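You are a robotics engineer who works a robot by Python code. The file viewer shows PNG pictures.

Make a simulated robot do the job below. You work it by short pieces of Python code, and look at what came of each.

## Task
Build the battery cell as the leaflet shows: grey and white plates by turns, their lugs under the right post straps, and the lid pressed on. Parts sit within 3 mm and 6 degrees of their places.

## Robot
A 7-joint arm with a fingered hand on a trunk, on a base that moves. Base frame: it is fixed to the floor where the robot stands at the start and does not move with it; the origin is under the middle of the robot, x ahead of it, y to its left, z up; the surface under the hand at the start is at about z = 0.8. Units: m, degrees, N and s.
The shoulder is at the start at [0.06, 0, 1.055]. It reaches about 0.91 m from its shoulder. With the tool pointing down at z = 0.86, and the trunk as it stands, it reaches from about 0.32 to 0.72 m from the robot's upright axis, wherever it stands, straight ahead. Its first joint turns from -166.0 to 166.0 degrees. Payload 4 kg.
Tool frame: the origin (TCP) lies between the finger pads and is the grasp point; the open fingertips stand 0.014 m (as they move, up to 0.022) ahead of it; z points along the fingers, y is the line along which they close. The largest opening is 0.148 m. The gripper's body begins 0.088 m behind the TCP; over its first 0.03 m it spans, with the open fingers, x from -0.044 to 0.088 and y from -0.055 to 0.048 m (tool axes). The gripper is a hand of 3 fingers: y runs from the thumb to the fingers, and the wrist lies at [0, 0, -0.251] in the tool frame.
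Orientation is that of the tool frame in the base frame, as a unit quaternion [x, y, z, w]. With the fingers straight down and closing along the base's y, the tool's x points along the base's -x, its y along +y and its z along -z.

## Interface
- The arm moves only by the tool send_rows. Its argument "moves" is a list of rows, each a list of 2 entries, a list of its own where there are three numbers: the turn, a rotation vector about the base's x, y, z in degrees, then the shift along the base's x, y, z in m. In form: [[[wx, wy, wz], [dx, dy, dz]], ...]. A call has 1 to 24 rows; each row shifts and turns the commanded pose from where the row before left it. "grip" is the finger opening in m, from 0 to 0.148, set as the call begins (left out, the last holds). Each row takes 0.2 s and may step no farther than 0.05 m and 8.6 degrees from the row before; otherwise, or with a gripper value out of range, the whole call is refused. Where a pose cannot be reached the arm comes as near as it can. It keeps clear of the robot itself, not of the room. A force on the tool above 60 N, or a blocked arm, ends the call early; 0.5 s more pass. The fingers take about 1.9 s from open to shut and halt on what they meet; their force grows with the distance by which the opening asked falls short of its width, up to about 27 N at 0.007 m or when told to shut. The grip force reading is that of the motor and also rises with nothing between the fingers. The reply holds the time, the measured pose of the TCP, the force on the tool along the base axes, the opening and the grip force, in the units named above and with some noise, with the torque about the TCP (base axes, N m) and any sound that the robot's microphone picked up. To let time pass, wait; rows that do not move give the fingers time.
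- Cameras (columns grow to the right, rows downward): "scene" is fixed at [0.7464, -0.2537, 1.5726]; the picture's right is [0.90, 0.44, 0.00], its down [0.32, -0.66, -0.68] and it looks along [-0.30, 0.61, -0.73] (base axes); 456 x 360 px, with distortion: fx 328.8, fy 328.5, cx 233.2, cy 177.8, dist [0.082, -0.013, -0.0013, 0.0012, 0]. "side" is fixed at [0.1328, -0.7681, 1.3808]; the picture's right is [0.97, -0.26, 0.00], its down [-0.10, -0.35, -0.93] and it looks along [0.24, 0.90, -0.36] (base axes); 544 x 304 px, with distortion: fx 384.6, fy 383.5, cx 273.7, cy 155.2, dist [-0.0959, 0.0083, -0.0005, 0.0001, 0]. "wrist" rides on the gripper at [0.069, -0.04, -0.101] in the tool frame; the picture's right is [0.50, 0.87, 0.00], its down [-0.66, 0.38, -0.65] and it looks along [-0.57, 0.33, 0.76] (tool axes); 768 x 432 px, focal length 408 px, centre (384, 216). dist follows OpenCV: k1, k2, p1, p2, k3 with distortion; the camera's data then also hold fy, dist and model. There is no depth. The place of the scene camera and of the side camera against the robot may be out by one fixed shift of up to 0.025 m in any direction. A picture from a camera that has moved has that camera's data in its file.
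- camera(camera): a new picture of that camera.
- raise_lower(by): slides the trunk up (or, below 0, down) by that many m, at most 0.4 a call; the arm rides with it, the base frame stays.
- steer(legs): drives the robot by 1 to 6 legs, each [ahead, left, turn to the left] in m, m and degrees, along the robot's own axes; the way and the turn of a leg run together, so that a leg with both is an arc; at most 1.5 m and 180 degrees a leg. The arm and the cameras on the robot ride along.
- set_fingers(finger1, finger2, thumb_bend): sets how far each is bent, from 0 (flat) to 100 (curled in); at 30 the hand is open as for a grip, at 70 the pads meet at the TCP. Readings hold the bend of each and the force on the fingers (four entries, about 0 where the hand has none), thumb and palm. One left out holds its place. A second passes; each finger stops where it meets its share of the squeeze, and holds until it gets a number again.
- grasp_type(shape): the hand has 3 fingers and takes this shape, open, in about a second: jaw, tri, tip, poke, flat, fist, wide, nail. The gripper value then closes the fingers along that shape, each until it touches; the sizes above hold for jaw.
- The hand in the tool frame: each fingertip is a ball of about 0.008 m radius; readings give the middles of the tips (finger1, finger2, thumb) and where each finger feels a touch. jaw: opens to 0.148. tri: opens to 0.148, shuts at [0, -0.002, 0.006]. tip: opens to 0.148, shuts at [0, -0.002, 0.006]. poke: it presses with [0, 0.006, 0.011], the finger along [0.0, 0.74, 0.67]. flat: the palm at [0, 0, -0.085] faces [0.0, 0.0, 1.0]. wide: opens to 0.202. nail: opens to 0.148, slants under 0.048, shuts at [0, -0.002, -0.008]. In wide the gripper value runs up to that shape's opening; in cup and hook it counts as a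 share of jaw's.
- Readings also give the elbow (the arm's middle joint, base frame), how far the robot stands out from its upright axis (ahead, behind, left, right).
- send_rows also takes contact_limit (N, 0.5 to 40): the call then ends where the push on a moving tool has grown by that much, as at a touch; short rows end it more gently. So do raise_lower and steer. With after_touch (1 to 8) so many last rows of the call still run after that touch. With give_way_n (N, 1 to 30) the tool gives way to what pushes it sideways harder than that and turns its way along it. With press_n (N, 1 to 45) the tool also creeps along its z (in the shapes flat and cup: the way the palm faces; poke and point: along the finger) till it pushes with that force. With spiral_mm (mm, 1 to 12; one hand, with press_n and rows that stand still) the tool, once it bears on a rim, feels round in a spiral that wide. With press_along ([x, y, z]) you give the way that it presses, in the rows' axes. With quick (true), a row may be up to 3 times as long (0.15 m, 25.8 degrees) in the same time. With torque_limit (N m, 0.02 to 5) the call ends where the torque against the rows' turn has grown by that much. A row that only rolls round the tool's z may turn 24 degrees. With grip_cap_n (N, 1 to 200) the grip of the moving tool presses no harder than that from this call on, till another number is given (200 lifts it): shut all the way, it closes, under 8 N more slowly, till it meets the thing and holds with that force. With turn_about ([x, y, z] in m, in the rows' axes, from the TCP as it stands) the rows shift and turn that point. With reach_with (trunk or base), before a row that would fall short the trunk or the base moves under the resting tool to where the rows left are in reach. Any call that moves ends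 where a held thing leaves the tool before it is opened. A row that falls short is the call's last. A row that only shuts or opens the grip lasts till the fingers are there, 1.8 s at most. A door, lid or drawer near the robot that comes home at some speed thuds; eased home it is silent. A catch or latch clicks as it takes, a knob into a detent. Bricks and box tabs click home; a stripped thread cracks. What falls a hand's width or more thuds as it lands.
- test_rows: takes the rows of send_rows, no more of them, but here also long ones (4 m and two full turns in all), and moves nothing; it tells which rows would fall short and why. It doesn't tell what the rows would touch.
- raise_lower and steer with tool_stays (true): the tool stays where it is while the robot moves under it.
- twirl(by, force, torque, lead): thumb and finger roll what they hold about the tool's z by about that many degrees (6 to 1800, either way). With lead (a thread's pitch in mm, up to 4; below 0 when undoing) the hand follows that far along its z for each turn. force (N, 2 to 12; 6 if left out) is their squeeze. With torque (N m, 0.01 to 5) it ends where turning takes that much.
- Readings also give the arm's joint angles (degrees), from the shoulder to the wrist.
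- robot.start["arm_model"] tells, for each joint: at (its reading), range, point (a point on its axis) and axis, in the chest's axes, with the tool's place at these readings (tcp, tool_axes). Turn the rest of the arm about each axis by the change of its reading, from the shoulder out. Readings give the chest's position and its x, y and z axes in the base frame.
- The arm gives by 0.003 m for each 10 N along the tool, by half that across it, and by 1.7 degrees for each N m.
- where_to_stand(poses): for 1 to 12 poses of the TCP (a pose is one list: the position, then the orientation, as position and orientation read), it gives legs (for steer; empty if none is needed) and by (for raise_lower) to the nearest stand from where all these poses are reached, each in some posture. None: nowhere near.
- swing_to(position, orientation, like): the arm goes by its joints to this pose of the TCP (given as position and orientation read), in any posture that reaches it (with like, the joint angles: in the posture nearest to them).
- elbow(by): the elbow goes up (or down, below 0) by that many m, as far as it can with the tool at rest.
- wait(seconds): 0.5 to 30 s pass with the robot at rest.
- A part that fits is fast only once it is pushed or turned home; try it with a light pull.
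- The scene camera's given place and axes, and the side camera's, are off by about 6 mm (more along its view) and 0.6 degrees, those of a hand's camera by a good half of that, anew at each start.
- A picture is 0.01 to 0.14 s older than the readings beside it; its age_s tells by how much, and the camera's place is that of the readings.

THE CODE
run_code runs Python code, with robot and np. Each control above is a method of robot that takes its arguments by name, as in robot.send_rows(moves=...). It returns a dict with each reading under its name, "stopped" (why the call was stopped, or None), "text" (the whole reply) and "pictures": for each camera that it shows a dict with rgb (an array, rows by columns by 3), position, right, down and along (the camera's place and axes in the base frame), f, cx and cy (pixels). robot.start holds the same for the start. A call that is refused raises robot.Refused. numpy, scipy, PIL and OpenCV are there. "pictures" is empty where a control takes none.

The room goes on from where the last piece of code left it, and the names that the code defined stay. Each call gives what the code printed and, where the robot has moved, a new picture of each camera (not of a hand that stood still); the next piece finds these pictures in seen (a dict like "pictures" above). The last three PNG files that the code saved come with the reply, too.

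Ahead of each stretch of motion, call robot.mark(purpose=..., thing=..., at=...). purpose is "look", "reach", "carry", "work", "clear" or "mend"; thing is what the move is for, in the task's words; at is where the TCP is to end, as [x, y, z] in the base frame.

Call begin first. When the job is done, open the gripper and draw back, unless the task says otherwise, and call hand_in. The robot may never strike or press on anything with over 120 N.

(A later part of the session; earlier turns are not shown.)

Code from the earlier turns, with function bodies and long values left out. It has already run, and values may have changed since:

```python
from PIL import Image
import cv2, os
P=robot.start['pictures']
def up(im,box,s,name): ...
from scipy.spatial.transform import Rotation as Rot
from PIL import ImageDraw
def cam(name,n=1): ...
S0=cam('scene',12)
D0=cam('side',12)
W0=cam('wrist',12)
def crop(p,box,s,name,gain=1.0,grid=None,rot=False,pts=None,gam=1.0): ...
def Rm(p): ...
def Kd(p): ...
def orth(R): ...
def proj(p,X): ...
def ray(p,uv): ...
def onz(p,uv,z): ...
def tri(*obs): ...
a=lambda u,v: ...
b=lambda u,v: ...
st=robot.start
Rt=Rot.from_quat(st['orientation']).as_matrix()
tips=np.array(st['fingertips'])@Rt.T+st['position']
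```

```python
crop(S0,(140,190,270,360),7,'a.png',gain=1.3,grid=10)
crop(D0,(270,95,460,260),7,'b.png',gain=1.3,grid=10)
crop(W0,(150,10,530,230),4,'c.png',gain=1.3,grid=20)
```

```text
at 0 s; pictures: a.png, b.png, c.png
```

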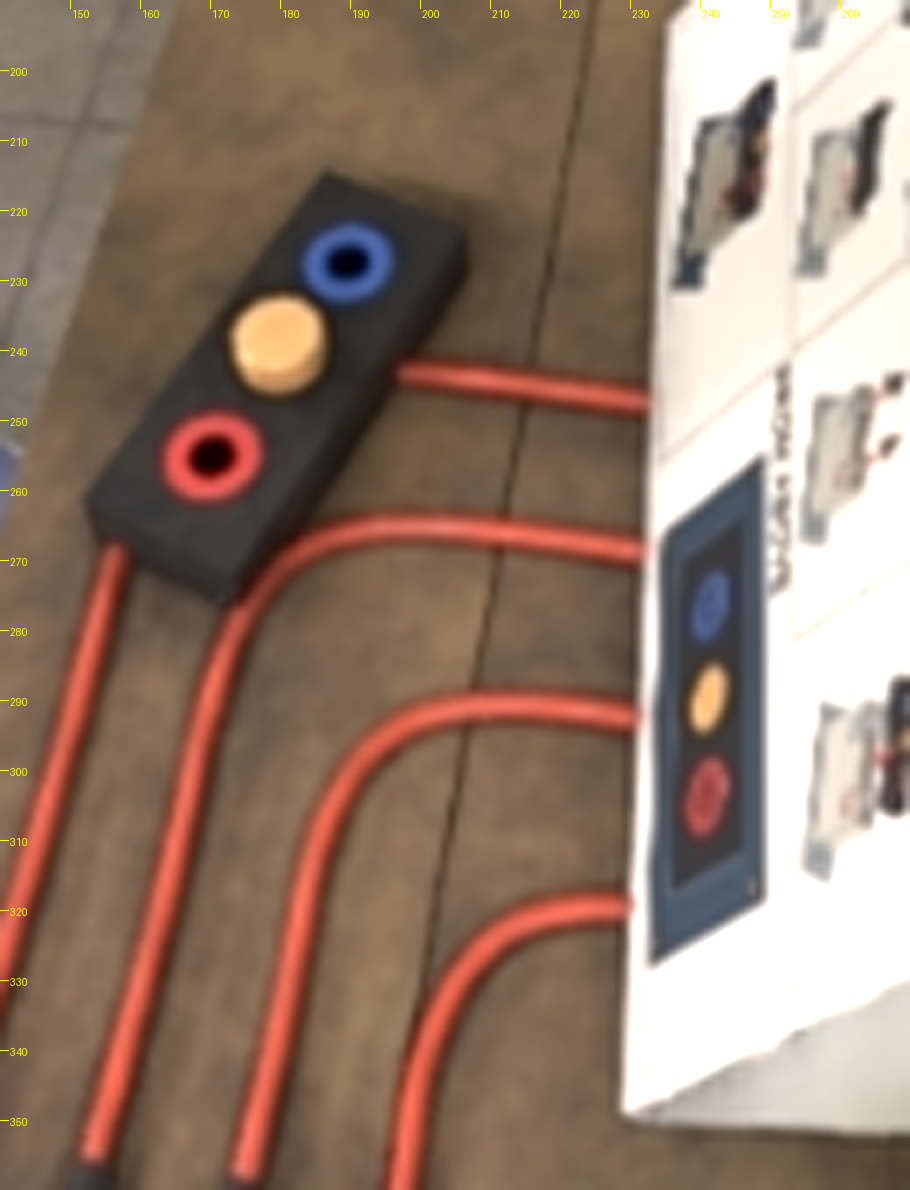

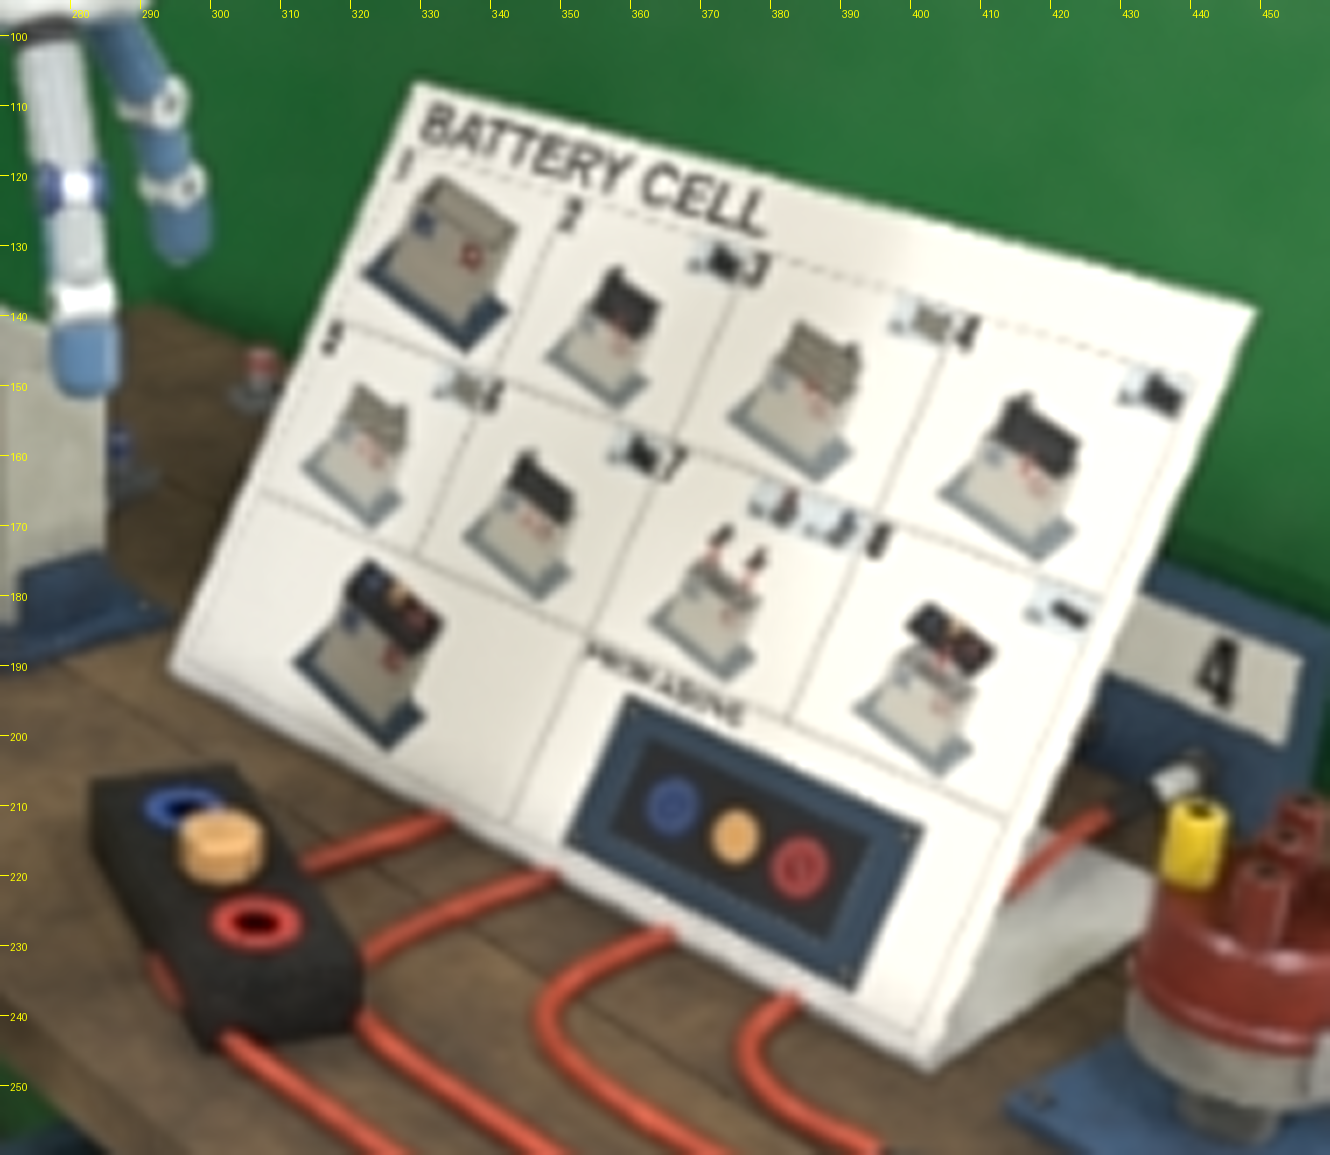

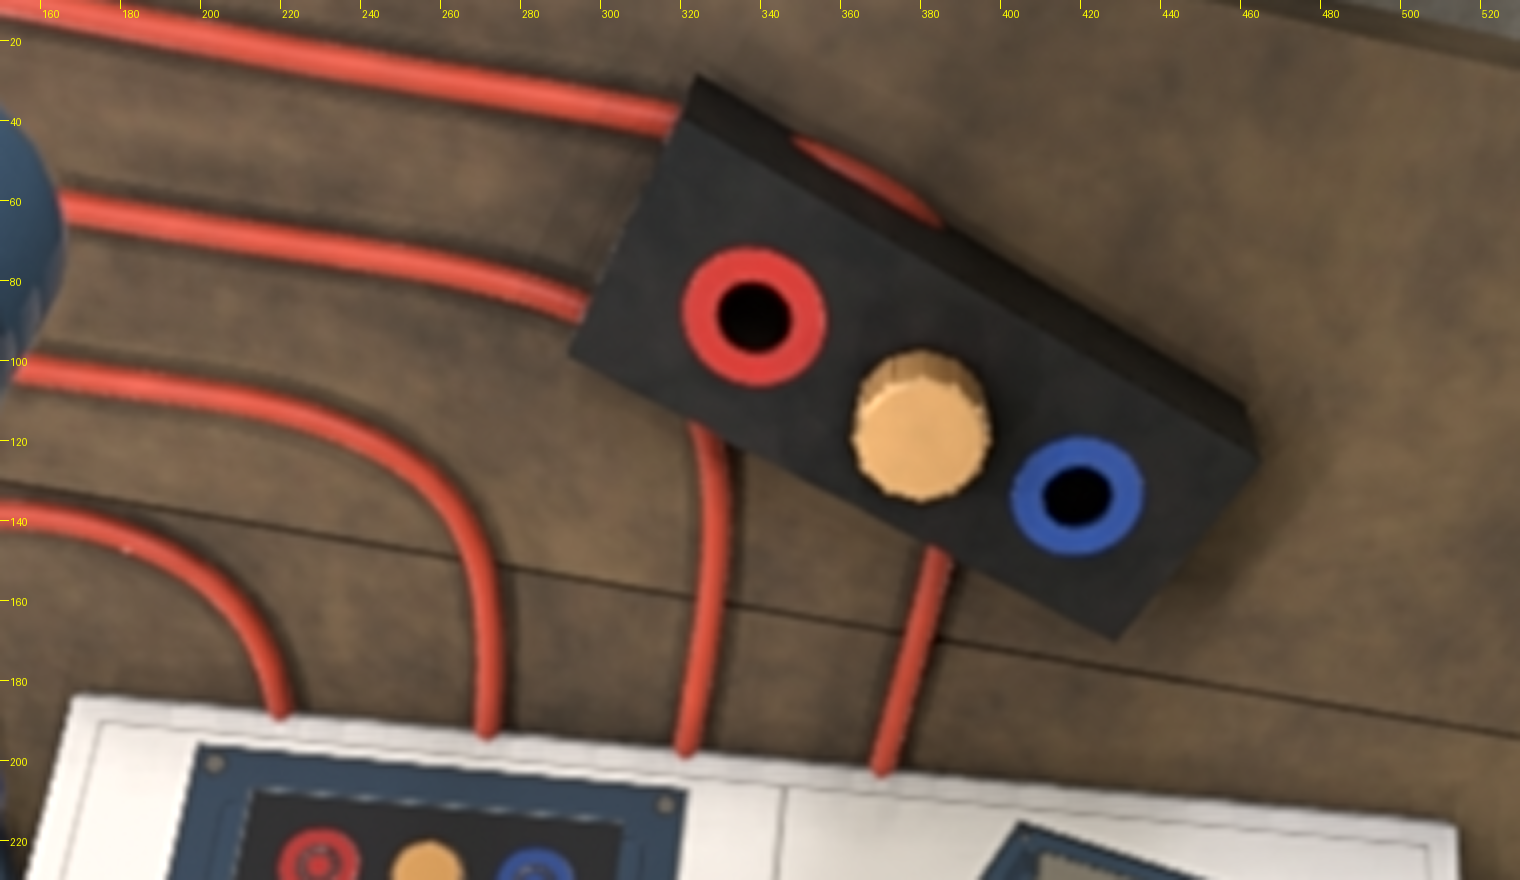

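```python
from scipy.optimize import least_squares
sa=lambda u,v:(140+u/7,190+v/7); sb=lambda u,v:(270+u/7,95+v/7); wc=lambda u,v:(150+u/4,10+v/4); wd=lambda u,v:(500+u/5,160+v/5)
fa=lambda u,v:(50+u/8,100+v/8); fb=lambda u,v:(220+u/10,90+v/10)
OBS={
'lidR':[('S',sa(212,456)),('D',sb(256,921)),('W0',wc(754,316))],
'lidB':[('S',sa(348,262)),('D',sb(187,807)),('W0',wc(1077,495))],
'cap':[('S',sa(278,336)),('D',sb(221,832)),('W0',wc(921,437))],
'lfO':[('S',sa(709,698)),('D',sb(735,836)),('W0',wc(427,876))],
'lfR':[('S',sa(707,797)),('D',sb(800,868)),('W0',wc(318,864))],
'lfc1':[('S',sa(649,966)),('D',sb(853,992)),('W0',wc(198,744))],
'lfc2':[('S',sa(664,535)),('D',sb(564,842)),('W0',wc(688,789))],
'lfTL':[('S',a(882,480)),('D',sb(414,81))],
'cFL':[('S',a(325,370)),('D',b(678,272))],
'cBL':[('S',a(475,378)),('D',b(808,242))],
'cFR':[('S',a(275,617)),('D',b(910,385)),('W0',wd(672,625))],
'cBR':[('S',a(437,622)),('W0',wd(511,793))],
'bFR':[('S',a(215,940)),('D',b(910,810)),('W0',wd(350,102))],
'red':[('S',a(1056,565)),('D',b(1272,350)),('W0',wd(497,1037))],
'blue':[('S',a(685,630)),('D',b(1068,460))],
'p1n':[('S',a(100,288)),('D',b(355,315))],
'p2n':[('S',a(175,285)),('D',b(430,292))],
'p3n':[('S',a(250,285)),('D',b(503,270))],
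'p1l':[('S',a(146,88)),('D',b(212,162))],
'p3l':[('S',a(290,95)),('D',b(362,137))],
'p5l':[('S',a(424,102)),('D',b(500,112))],
'p2f':[('S',a(220,113)),('D',b(258,202))],
}
KN=[('S',fa(380,370),tips[0]),('S',fa(847,542),tips[1]),('S',fa(245,800),tips[2]),('D',fb(182,440),tips[0]),('D',fb(758,393),tips[1]),('D',fb(622,578),tips[2])]
CAMS={'S':S0,'D':D0,'W0':W0}
def adj(p,x):
    q=dict(p); R=orth(Rm(p)); R2=Rot.from_rotvec(np.radians(x[3:6])).as_matrix()@R
    q['position']=p['position']+R.T@(np.array(x[:3])/1000); q['right'],q['down'],q['along']=R2; return q
def BA(OBS,KN,CAMS):
    names=list(OBS); X0=np.array([tri(*[(CAMS[c],uv) for c,uv in OBS[n]])[0] for n in names])
    def cams(x): return {c:adj(p,x[0:6] if c[0]=='S' else x[6:12] if c[0]=='D' else x[12:18]) for c,p in CAMS.items()}
    def f(x):
        C=cams(x); X=x[18:].reshape(-1,3); r=[]
        for n,Xi in zip(names,X):
            for c,uv in OBS[n]: r+=list((proj(C[c],Xi)[0]-uv)/0.5)
        for c,uv,Xi in KN: r+=list((proj(C[c],Xi)[0]-uv)/0.8)
        r+=list(x[0:3]/15)+list(x[3:6]/.6)+list(x[6:9]/15)+list(x[9:12]/.6)+list(x[12:15]/3)+list(x[15:18]/.35)
        return np.array(r)
    s=least_squares(f,np.r_[np.zeros(18),X0.ravel()],x_scale='jac')
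    return s,cams(s.x),dict(zip(names,s.x[18:].reshape(-1,3)))
s,C,X=BA(OBS,KN,CAMS)
print(s.x[:18].reshape(3,6),np.sqrt(np.mean(s.fun**2)))
for n in X: print(n,X[n],[np.round(proj(C[c],X[n])[0]-uv,1) for c,uv in OBS[n]])
Sc,Dc=C['S'],C['D']
for nm,uv in dict(tFL=a(40,297),tBL=a(1150,372),tF=sa(0,500),tF2=sa(180,0)).items(): print(nm,onz(Sc,uv,0.8))
```

```text
[[ 4.2273 18.6889  9.5525  0.3134 -0.6381 -0.2168]
 [ 3.8729 10.9006  4.4938 -0.3058  0.0058  0.0704]
 [-2.967   0.3558  1.1902 -0.1895 -0.0001  0.1727]] 0.5124737226680954
lidR [0.4454 0.0443 0.8353] [array([-0.1,  0. ]), array([-0. ,  0.1]), array([0. , 0.1])]
lidB [0.447 0.134 0.835] [array([ 0. , -0.1]), array([-0.3,  0.2]), array([-0.1,  0.1])]
cap [0.4464 0.0893 0.8486] [array([ 0.1, -0.1]), array([-0.1,  0. ]), array([-0.1, -0. ])]
lfO [0.6389 0.0346 0.8486] [array([ 0.1, -0.1]), array([ 0.2, -0.3]), array([-0. , -0.2])]
lfR [0.6508 0.0061 0.8481] [array([0., 0.]), array([ 0.1, -0.2]), array([ 0. , -0.1])]
lfc1 [ 0.6514 -0.0375  0.8197] [array([-0.2,  0.4]), array([ 0. , -0.3]), array([0.2, 0.1])]
lfc2 [0.596  0.0936 0.8183] [array([ 0.2, -0.3]), array([-0.1,  0.2]), array([-0.1, -0. ])]
lfTL [0.633  0.3696 1.0663] [array([-0.1, -0.3]), array([0.2, 0.3])]
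cFL [0.386  0.5063 0.9384] [array([-0., -0.]), array([0., 0.])]
cBL [0.4394 0.5292 0.9372] [array([-0.1, -0.2]), array([0.2, 0.2])]
cFR [0.4339 0.3658 0.9401] [array([-0.1,  0.1]), array([-0.1,  0.2]), array([0. , 0.1])]
cBR [0.4878 0.3844 0.9394] [array([-0.1,  1.2]), array([0.3, 0.3])]
bFR [0.4235 0.3327 0.8032] [array([ 0.3, -1. ]), array([-0.5,  0.2]), array([-0.4, -0.1])]
red [0.6602 0.634  0.8423] [array([-0.,  0.]), array([ 0.4, -0.5]), array([ 0.1, -0.2])]
blue [0.5375 0.5272 0.8445] [array([0.1, 0.2]), array([-0.2, -0.2])]
p1n [0.2727 0.5303 0.9257] [array([0.1, 0.3]), array([-0.2, -0.3])]
p2n [0.3012 0.5424 0.9281] [array([0.1, 0.4]), array([-0.3, -0.4])]
p3n [0.3297 0.5537 0.93  ] [array([0.1, 0.3]), array([-0.2, -0.3])]
p1l [0.2354 0.6407 0.9505] [array([-0.1, -0.4]), array([0.3, 0.4])]
p3l [0.2943 0.662  0.9505] [array([-0.1, -0.2]), array([0.2, 0.2])]
p5l [0.3502 0.6782 0.9524] [array([-0. , -0.1]), array([0.1, 0.1])]
p2f [0.2536 0.674  0.9245] [array([-0. , -0.1]), array([0.1, 0.1])]
tFL [0.1522 0.6706 0.8   ]
tBL [0.6567 0.8432 0.8   ]
tF [0.3719 0.0128 0.8   ]
tF2 [0.299 0.238 0.8  ]
at 0 s; pictures: none, as the robot has not moved
```

```python
ang=np.radians(18.7); U=np.array([np.cos(ang),np.sin(ang),0]); V=np.array([-np.sin(ang),np.cos(ang),0]); Z=np.array([0,0,1.])
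uvz=lambda X:np.array([np.dot(X,U),np.dot(X,V),X[2]])
xyz=lambda u,v,z:u*U+v*V+z*Z
for n in X: print(n,uvz(X[n]))
print('door foot',uvz(onz(Sc,fa(990,492),0)),uvz(onz(Sc,fa(550,455),0)),uvz(onz(Sc,fa(350,458),0)))
for c,uv in ((Dc,(226,243)),(Sc,(113,198))):
    d=ray(c,uv); p=c['position']; t=-(p[:2]@d[:2])/(d[:2]@d[:2]); print('disc',p+t*d,np.linalg.norm((p+t*d)[:2]))
for z in (0.75,0.8,0.85,0.9): print(z,onz(Sc,(113,198),z),np.linalg.norm(onz(Sc,(113,198),z)[:2]))
def quat(yaw): return (Rot.from_euler('z',yaw,degrees=True)*Rot.from_quat([0,1,0,0])).as_quat()
YA=-71.3; YB=108.7
poses=[list(xyz(.55,.485,.92))+list(quat(YB)),list(xyz(.43,.485,.92))+list(quat(YA)),list(xyz(.557,.283,.95))+list(quat(YB)),list(xyz(.557,.283,1.08))+list(quat(YA)),list(xyz(.45,-.06,.83))+list(quat(YA))]
print(robot.where_to_stand(poses=[[float(q) for q in p] for p in poses])['text'])
poses+=[list(xyz(.829,.389,.835))+list(quat(YA))]
print(robot.where_to_stand(poses=[[float(q) for q in p] for p in poses])['text'])
crop(S0,(0,0,456,360),3,'a.png',gain=1.3)
crop(D0,(0,0,544,304),3,'b.png',gain=1.3)
```

```text
lidR [ 0.4361 -0.1008  0.8353]
lidB [ 0.4664 -0.0164  0.835 ]
cap [ 0.4515 -0.0586  0.8486]
lfO [ 0.6163 -0.1721  0.8486]
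lfR [ 0.6184 -0.2029  0.8481]
lfc1 [ 0.605  -0.2443  0.8197]
lfc2 [ 0.5945 -0.1025  0.8183]
lfTL [0.7181 0.1472 1.0663]
cFL [0.528  0.3558 0.9384]
cBL [0.5859 0.3604 0.9372]
cFR [0.5283 0.2074 0.9401]
cBR [0.5853 0.2077 0.9394]
bFR [0.5078 0.1793 0.8032]
red [0.8286 0.3889 0.8423]
blue [0.6782 0.3271 0.8445]
p1n [0.4283 0.4149 0.9257]
p2n [0.4592 0.4172 0.9281]
p3n [0.4898 0.4187 0.93  ]
p1l [0.4284 0.5314 0.9505]
p3l [0.491  0.5327 0.9505]
p5l [0.5492 0.5301 0.9524]
p2f [0.4563 0.5571 0.9245]
door foot [ 0.0609  1.0359 -0.    ] [-0.3142  1.0334  0.    ] [-0.4753  1.0089  0.    ]
disc [ 0.2249 -0.0268  0.8693] 0.22651017650018176
disc [0.1283 0.1821 0.7339] 0.22274840623174955
0.75 [0.1406 0.1734 0.75  ] 0.2232570835629359
0.8 [0.1788 0.1465 0.8   ] 0.23114664049156458
0.85 [0.2169 0.1196 0.85  ] 0.247732847812158
0.9 [0.2551 0.0928 0.9   ] 0.2714260650431043
legs: [[0.0, 0.225, 0.0]]
by: 0.0
legs: [[0.15, 0.3, 0.0]]
by: 0.1
at 0 s; pictures: scene, wrist, side, a.png, b.png
```

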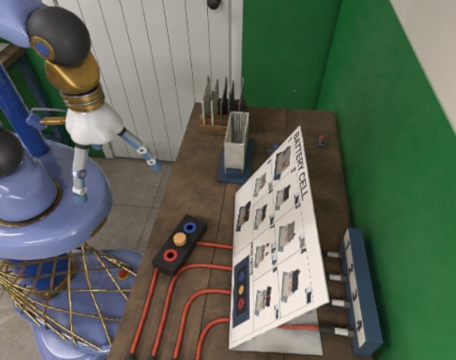

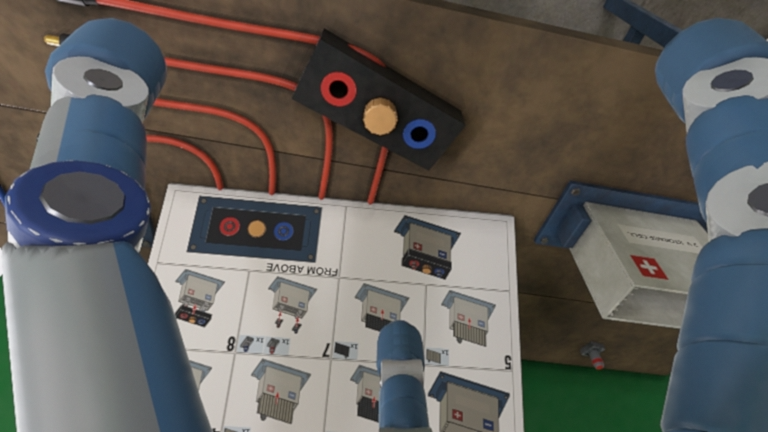

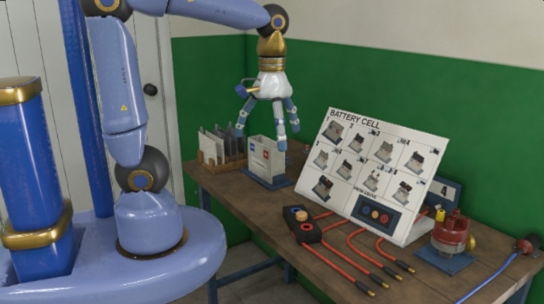

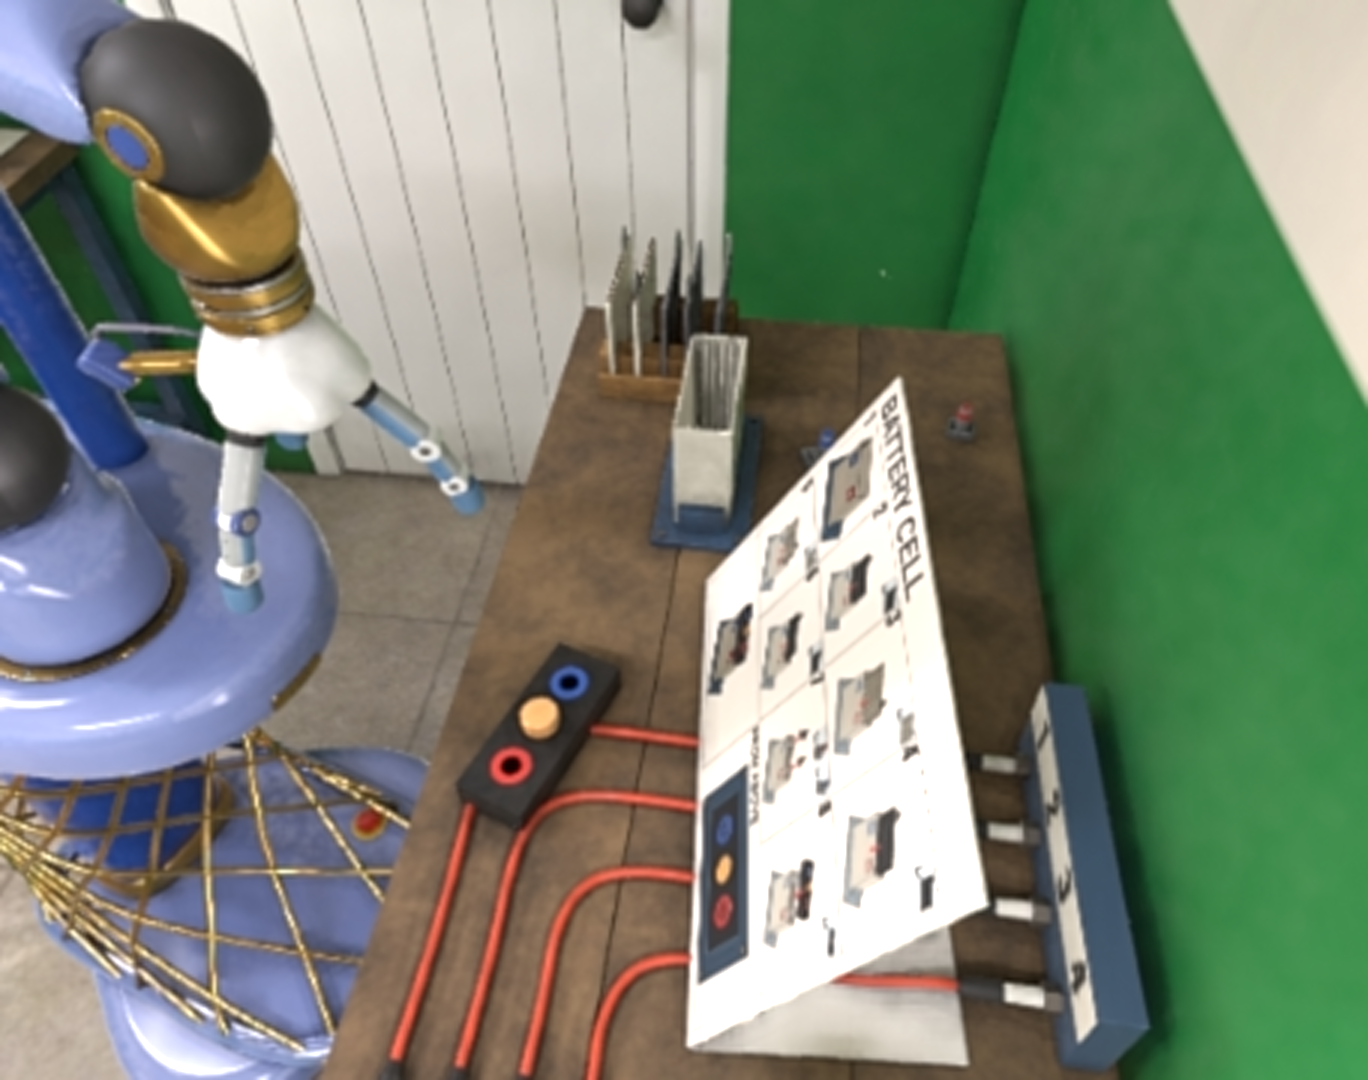

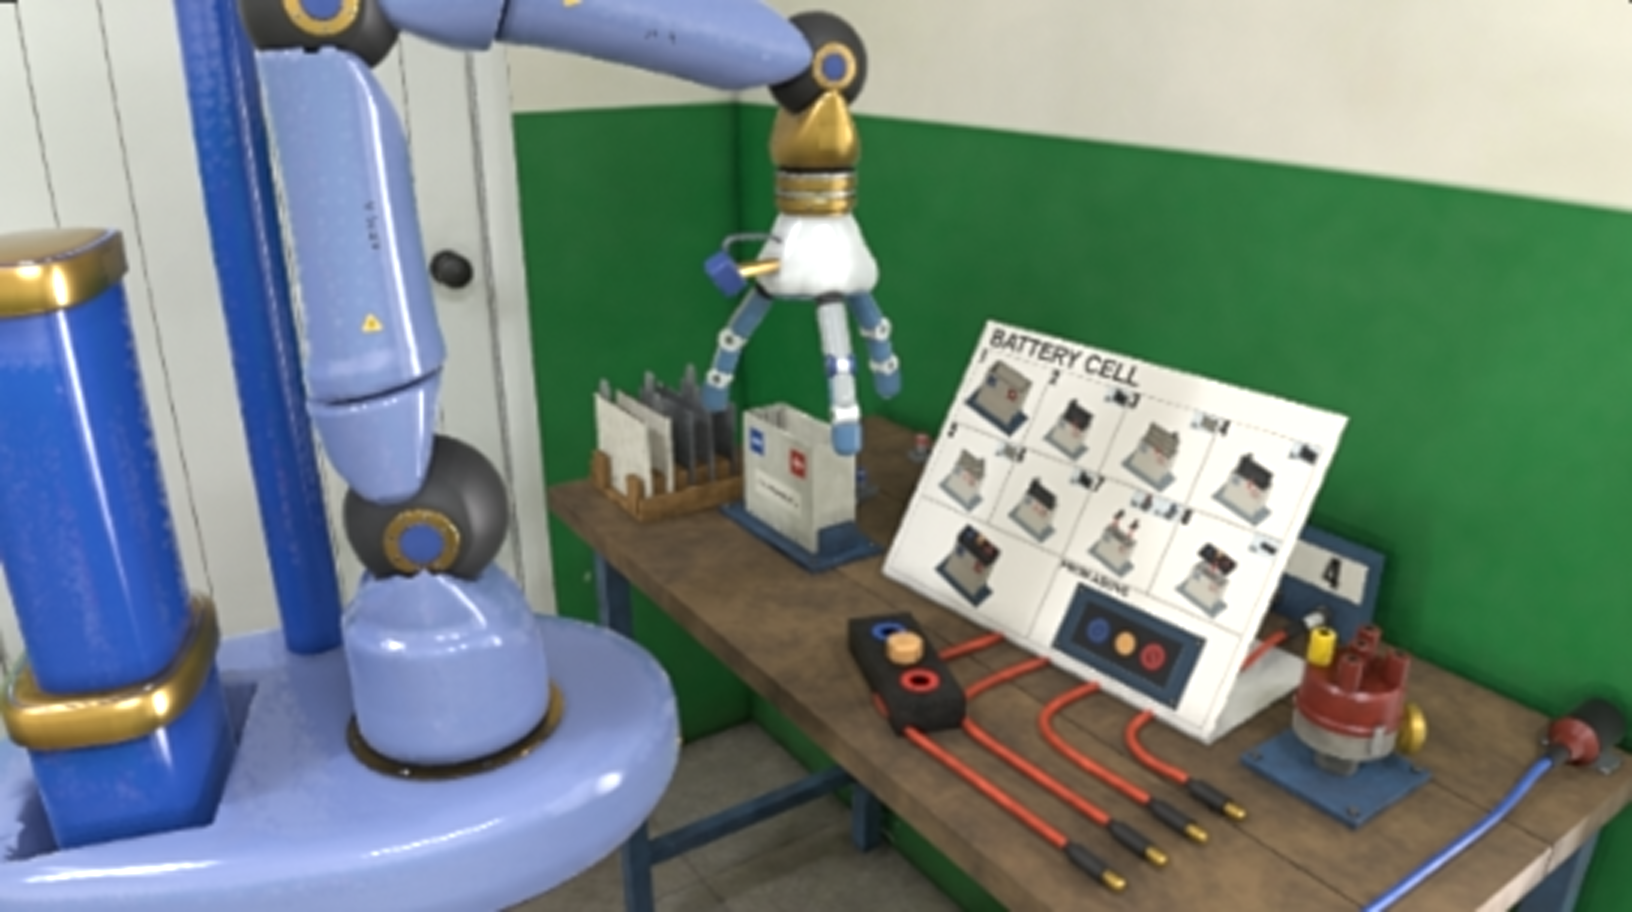

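```python
AM=robot.start['arm_model']
def fk(q):
    T=np.eye(4)
    for i in range(7):
        R=Rot.from_rotvec(np.array(AM['axis'][i])/np.linalg.norm(AM['axis'][i])*np.radians(q[i]-AM['at'][i])).as_matrix(); p=np.array(AM['point'][i])
        M=np.eye(4); M[:3,:3]=R; M[:3,3]=p-R@p; T=T@M
    return T[:3,:3]@np.array(AM['tcp'])+T[:3,3], T[:3,:3]@orth(np.array(AM['tool_axes']).T)
def ik(pos,R,base,h,zc=1.054,j3=0,q0=None):
    Rb=Rot.from_euler('z',h,degrees=True).as_matrix(); pc=Rb.T@(pos-np.array([base[0],base[1],zc])); Rc=Rb.T@R
    az=np.degrees(np.arctan2(pc[1],pc[0]-.06)); yaw=np.degrees(np.arctan2(Rc[1,1],Rc[0,1]))-90
    j7=(az-yaw-90+180)%360-180
    q0=np.array([-az,20,0,90,0,70,j7]) if q0 is None else q0
    def f(q):
        p,Rr=fk(q); return np.r_[(p-pc)*1000,np.degrees(Rot.from_matrix(Rr@Rc.T).as_rotvec())*5,(q[2]-j3)*.01]
    s=least_squares(f,q0); return np.round(s.x),round(np.linalg.norm(s.fun[:6]),1)
Ry=lambda yaw:Rot.from_quat(quat(yaw)).as_matrix()
for (bu,bv,h) in ((0.06,0.13,25),(0.07,0.15,25)):
    B=xyz(bu,bv,0); print(bu,bv,h)
    for nm,p,y in (('p5B',(.55,.485,.92),YB),('p5Bup',(.55,.485,1.09),YB),('p1A',(.43,.485,.92),YA),('caseB',(.576,.283,.95),YB),('caseBup',(.576,.283,1.08),YB),('caseA',(.557,.283,.95),YA),('blue',(.678,.327,.835),YA),('red',(.829,.389,.835),YA),('lid',(.45,-.06,.83),YA-20)):
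        print(' ',nm,ik(xyz(*p),Ry(y),B,h))
```

```text
0.06 0.13 25
  p5B (array([ -33.,   41.,   -0.,   76.,   -0.,   63., -141.]), np.float64(0.0))
  p5Bup (array([ -33.,   37.,    0.,   53.,   -0.,   90., -141.]), np.float64(0.0))
  p1A (array([-42.,  27.,  -0., 100.,  -0.,  53.,  48.]), np.float64(0.0))
  caseB (array([ -11.,   27.,   -0.,   95.,   -0.,   59., -162.]), np.float64(0.0))
  caseBup (array([ -11.,   21.,   -0.,   80.,   -0.,   79., -162.]), np.float64(0.0))
  caseA (array([-12.,  24.,  -0.,  99.,  -0.,  57.,  19.]), np.float64(0.0))
  blue (array([-13.,  54.,   0.,  67.,  -0.,  59.,  19.]), np.float64(0.0))
  red (array([-13.,  82.,  -0.,  13.,   0.,  77.,  20.]), np.float64(67.5))
  lid (array([ 37.,  27.,  -0., 122.,   0.,  31., -11.]), np.float64(0.0))
0.07 0.15 25
  p5B (array([ -32.,   38.,   -0.,   82.,   -0.,   60., -142.]), np.float64(0.0))
  p5Bup (array([ -32.,   32.,    0.,   61.,   -0.,   87., -142.]), np.float64(0.0))
  p1A (array([-41.,  24.,   0., 105.,  -0.,  51.,  48.]), np.float64(0.0))
  caseB (array([ -10.,   24.,    0.,   98.,   -0.,   57., -164.]), np.float64(0.0))
  caseBup (array([ -10.,   18.,    0.,   84.,   -0.,   78., -164.]), np.float64(0.0))
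  caseA (array([-10.,  22.,   0., 103.,  -0.,  56.,  16.]), np.float64(0.0))
  blue (array([-11.,  51.,   0.,  73.,  -0.,  56.,  17.]), np.float64(0.0))
  red (array([-12.,  81.,  -0.,  13.,   0.,  79.,  18.]), np.float64(55.5))
  lid (array([ 40.,  27.,  -0., 121.,   0.,  32., -14.]), np.float64(0.0))
at 0 s; pictures: none, as the robot has not moved
```

```python
def show(r):
    for k in ('stopped','time','position','orientation','ft_force','moment','finger_gap','grasp_force','finger forces','fingertips','joint angles','robot x, y, heading','trunk travel left (down, up)'):
        if k in r: print(k,r[k],end='; ')
    p=np.array(r['position']); R=Rot.from_quat(r['orientation']).as_matrix()
    print('\nuvz',uvz(p),'yaw',round((np.degrees(np.arctan2(R[1,1],R[0,1]))-90+180)%360-180,2),'z',uvz(R[:,2]))
    ex=[l for l in r['text'].split('\n') if not any(l.startswith(k) for k in ('time','position','orientation','ft_force','moment','finger_gap','grasp_force','shape','bend','finger forces','fingertips','joint angles','elbow','trunk','robot x','stands','chest'))]
    if ex: print(ex)
fl=lambda x:[float(q) for q in x]
robot.mark(purpose='reach',thing='grey plate',at=fl(xyz(.55,.485,.925)))
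B=xyz(0.07,0.14,0); th=np.radians(25)
d=Rot.from_euler('z',-th/2).apply(B)/(np.sin(th/2)/(th/2))
r=robot.steer(legs=[[float(d[0]),float(d[1]),25.0]])
show(r)
W1=cam('wrist',8); r1=r
crop(W1,(0,0,768,432),2,'a.png',gain=1.3,grid=50)
```

```text
stopped None; time 1.7; position [0.3215, 0.3462, 1.0961]; orientation [-0.219, 0.976, 0.0, -0.001]; ft_force [1.1, -0.3, 0.0]; moment [0.02, -0.01, -0.01]; finger_gap 0.1478; grasp_force 0.0; finger forces [0.0, 0.0, 0.0, 0.0, 0.0, 0.0]; fingertips [[0.0715, 0.0408, 0.006], [-0.0714, 0.0409, 0.0063], [0.0002, -0.0814, 0.0062]]; joint angles [1.9, -10.6, 9.2, 114.9, 1.7, 75.6, -83.3]; robot x, y, heading [0.0194, 0.1569, 25.6]; trunk travel left (down, up) [-0.49, 0.1]; 
uvz [0.4155 0.2248 1.0961] yaw 25.29 z [-0.002   0.0002 -1.    ]
at 2 s; pictures: scene, wrist, side, a.png
```

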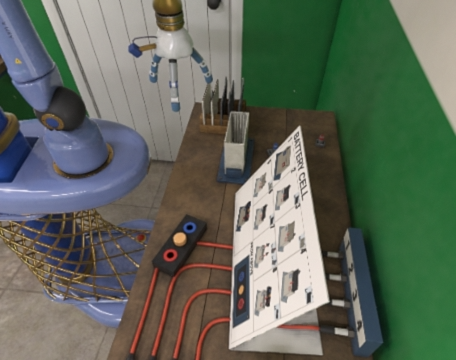

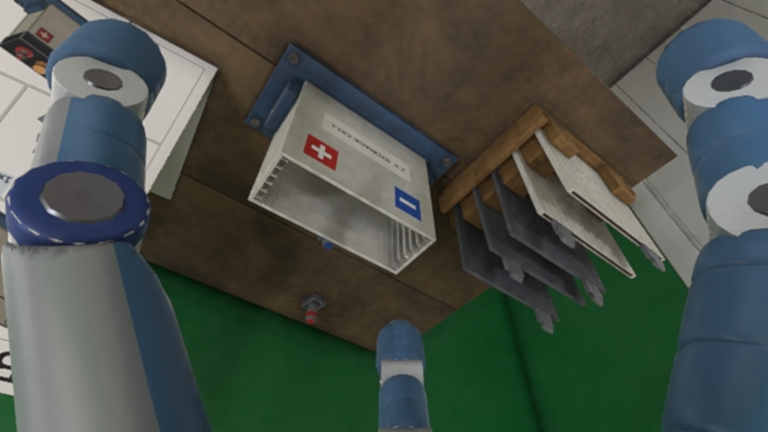

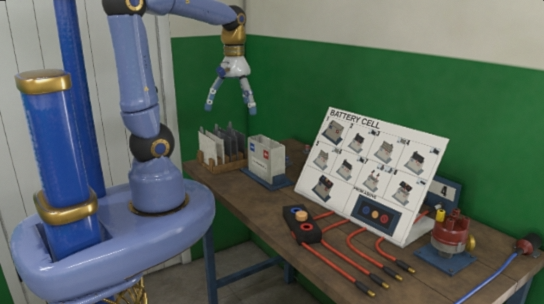

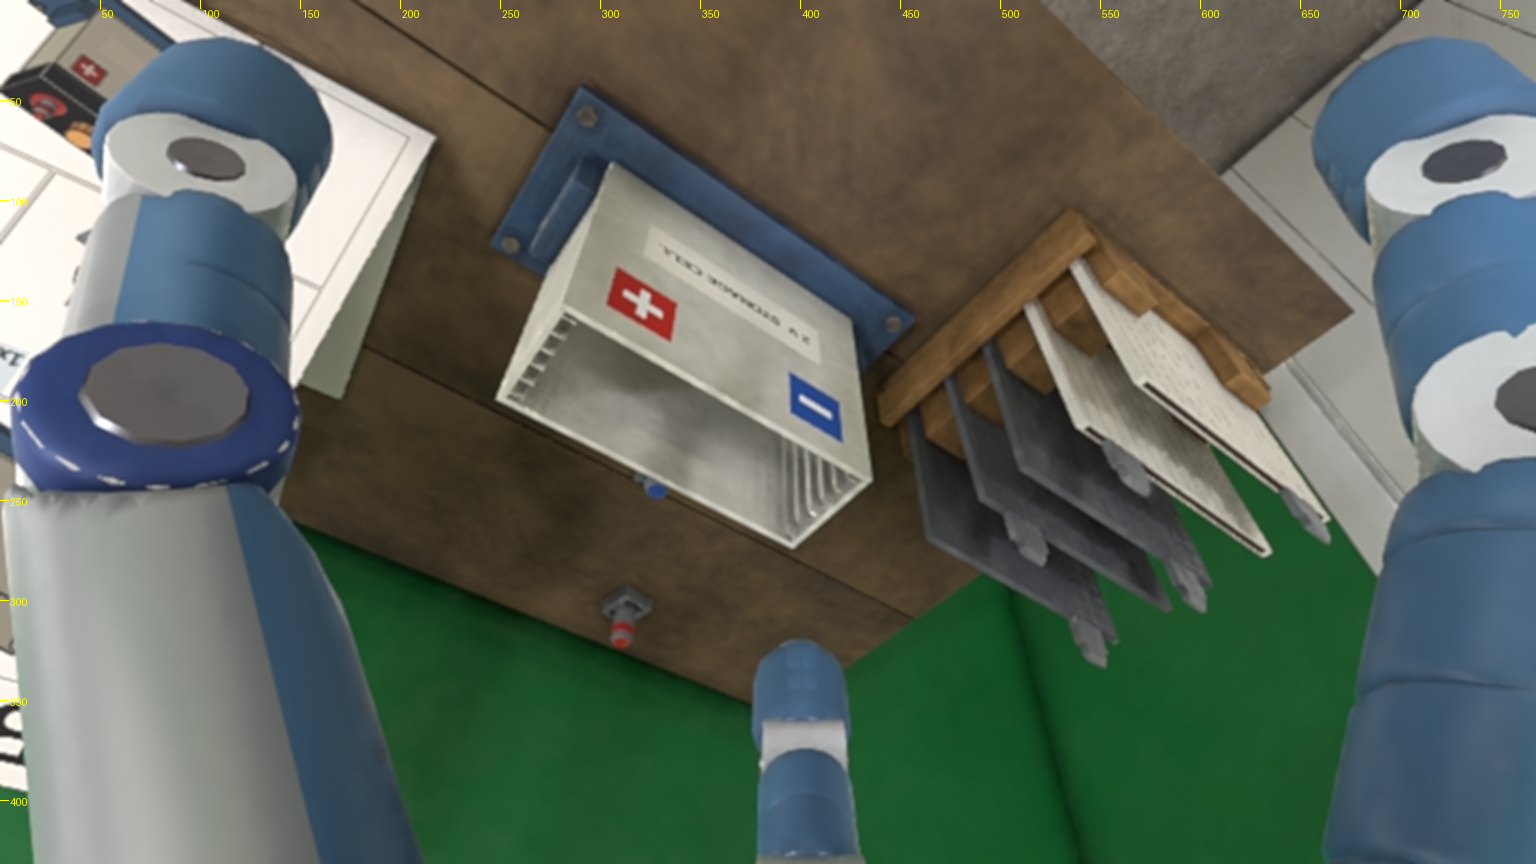

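```python
S1=cam('scene',8); D1=cam('side',8)
crop(W1,(235,30,465,290),6,'a.png',gain=1.3,grid=10)
crop(W1,(430,95,680,345),6,'b.png',gain=1.3,grid=10,gam=.8)
crop(W1,(290,230,340,335),10,'c.png',gain=1.6,grid=10)
print({k:v for k,v in W1.items() if k not in('rgb','f32')})
print(r['text'])
```

```text
{'position': array([0.2769, 0.2805, 1.1965]), 'right': array([-0.8224,  0.5689,  0.0009]), 'down': array([0.4313, 0.6226, 0.653 ]), 'along': array([ 0.3709,  0.5375, -0.7574]), 'f': 407.6, 'cx': 384.0, 'cy': 216.0, 'age_s': 0.033}
time: 1.7
position: [0.3215, 0.3462, 1.0961]
orientation: [-0.219, 0.976, 0.0, -0.001]
ft_force: [1.1, -0.3, 0.0]
moment: [0.02, -0.01, -0.01]
finger_gap: 0.1478
grasp_force: 0.0
shape: jaw
bend: [30.0, 30.0, 30.0]
finger forces: [0.0, 0.0, 0.0, 0.0, 0.0, 0.0]
fingertips: [[0.0715, 0.0408, 0.006], [-0.0714, 0.0409, 0.0063], [0.0002, -0.0814, 0.0062]]
joint angles: [1.9, -10.6, 9.2, 114.9, 1.7, 75.6, -83.3]
elbow: [0.0453, 0.1735, 1.3898]
trunk travel left (down, up): [-0.49, 0.1]
robot x, y, heading: [0.0194, 0.1569, 25.6]
stands out: [0.436, 0.339, 0.334, 0.308]
chest position: [0.0209, 0.1528, 1.0543]
chest axes: [[0.9036, 0.4284, 0.0001], [-0.4284, 0.9036, 0.0008], [0.0003, -0.0008, 1.0]]
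at 2 s; pictures: a.png, b.png, c.png
```

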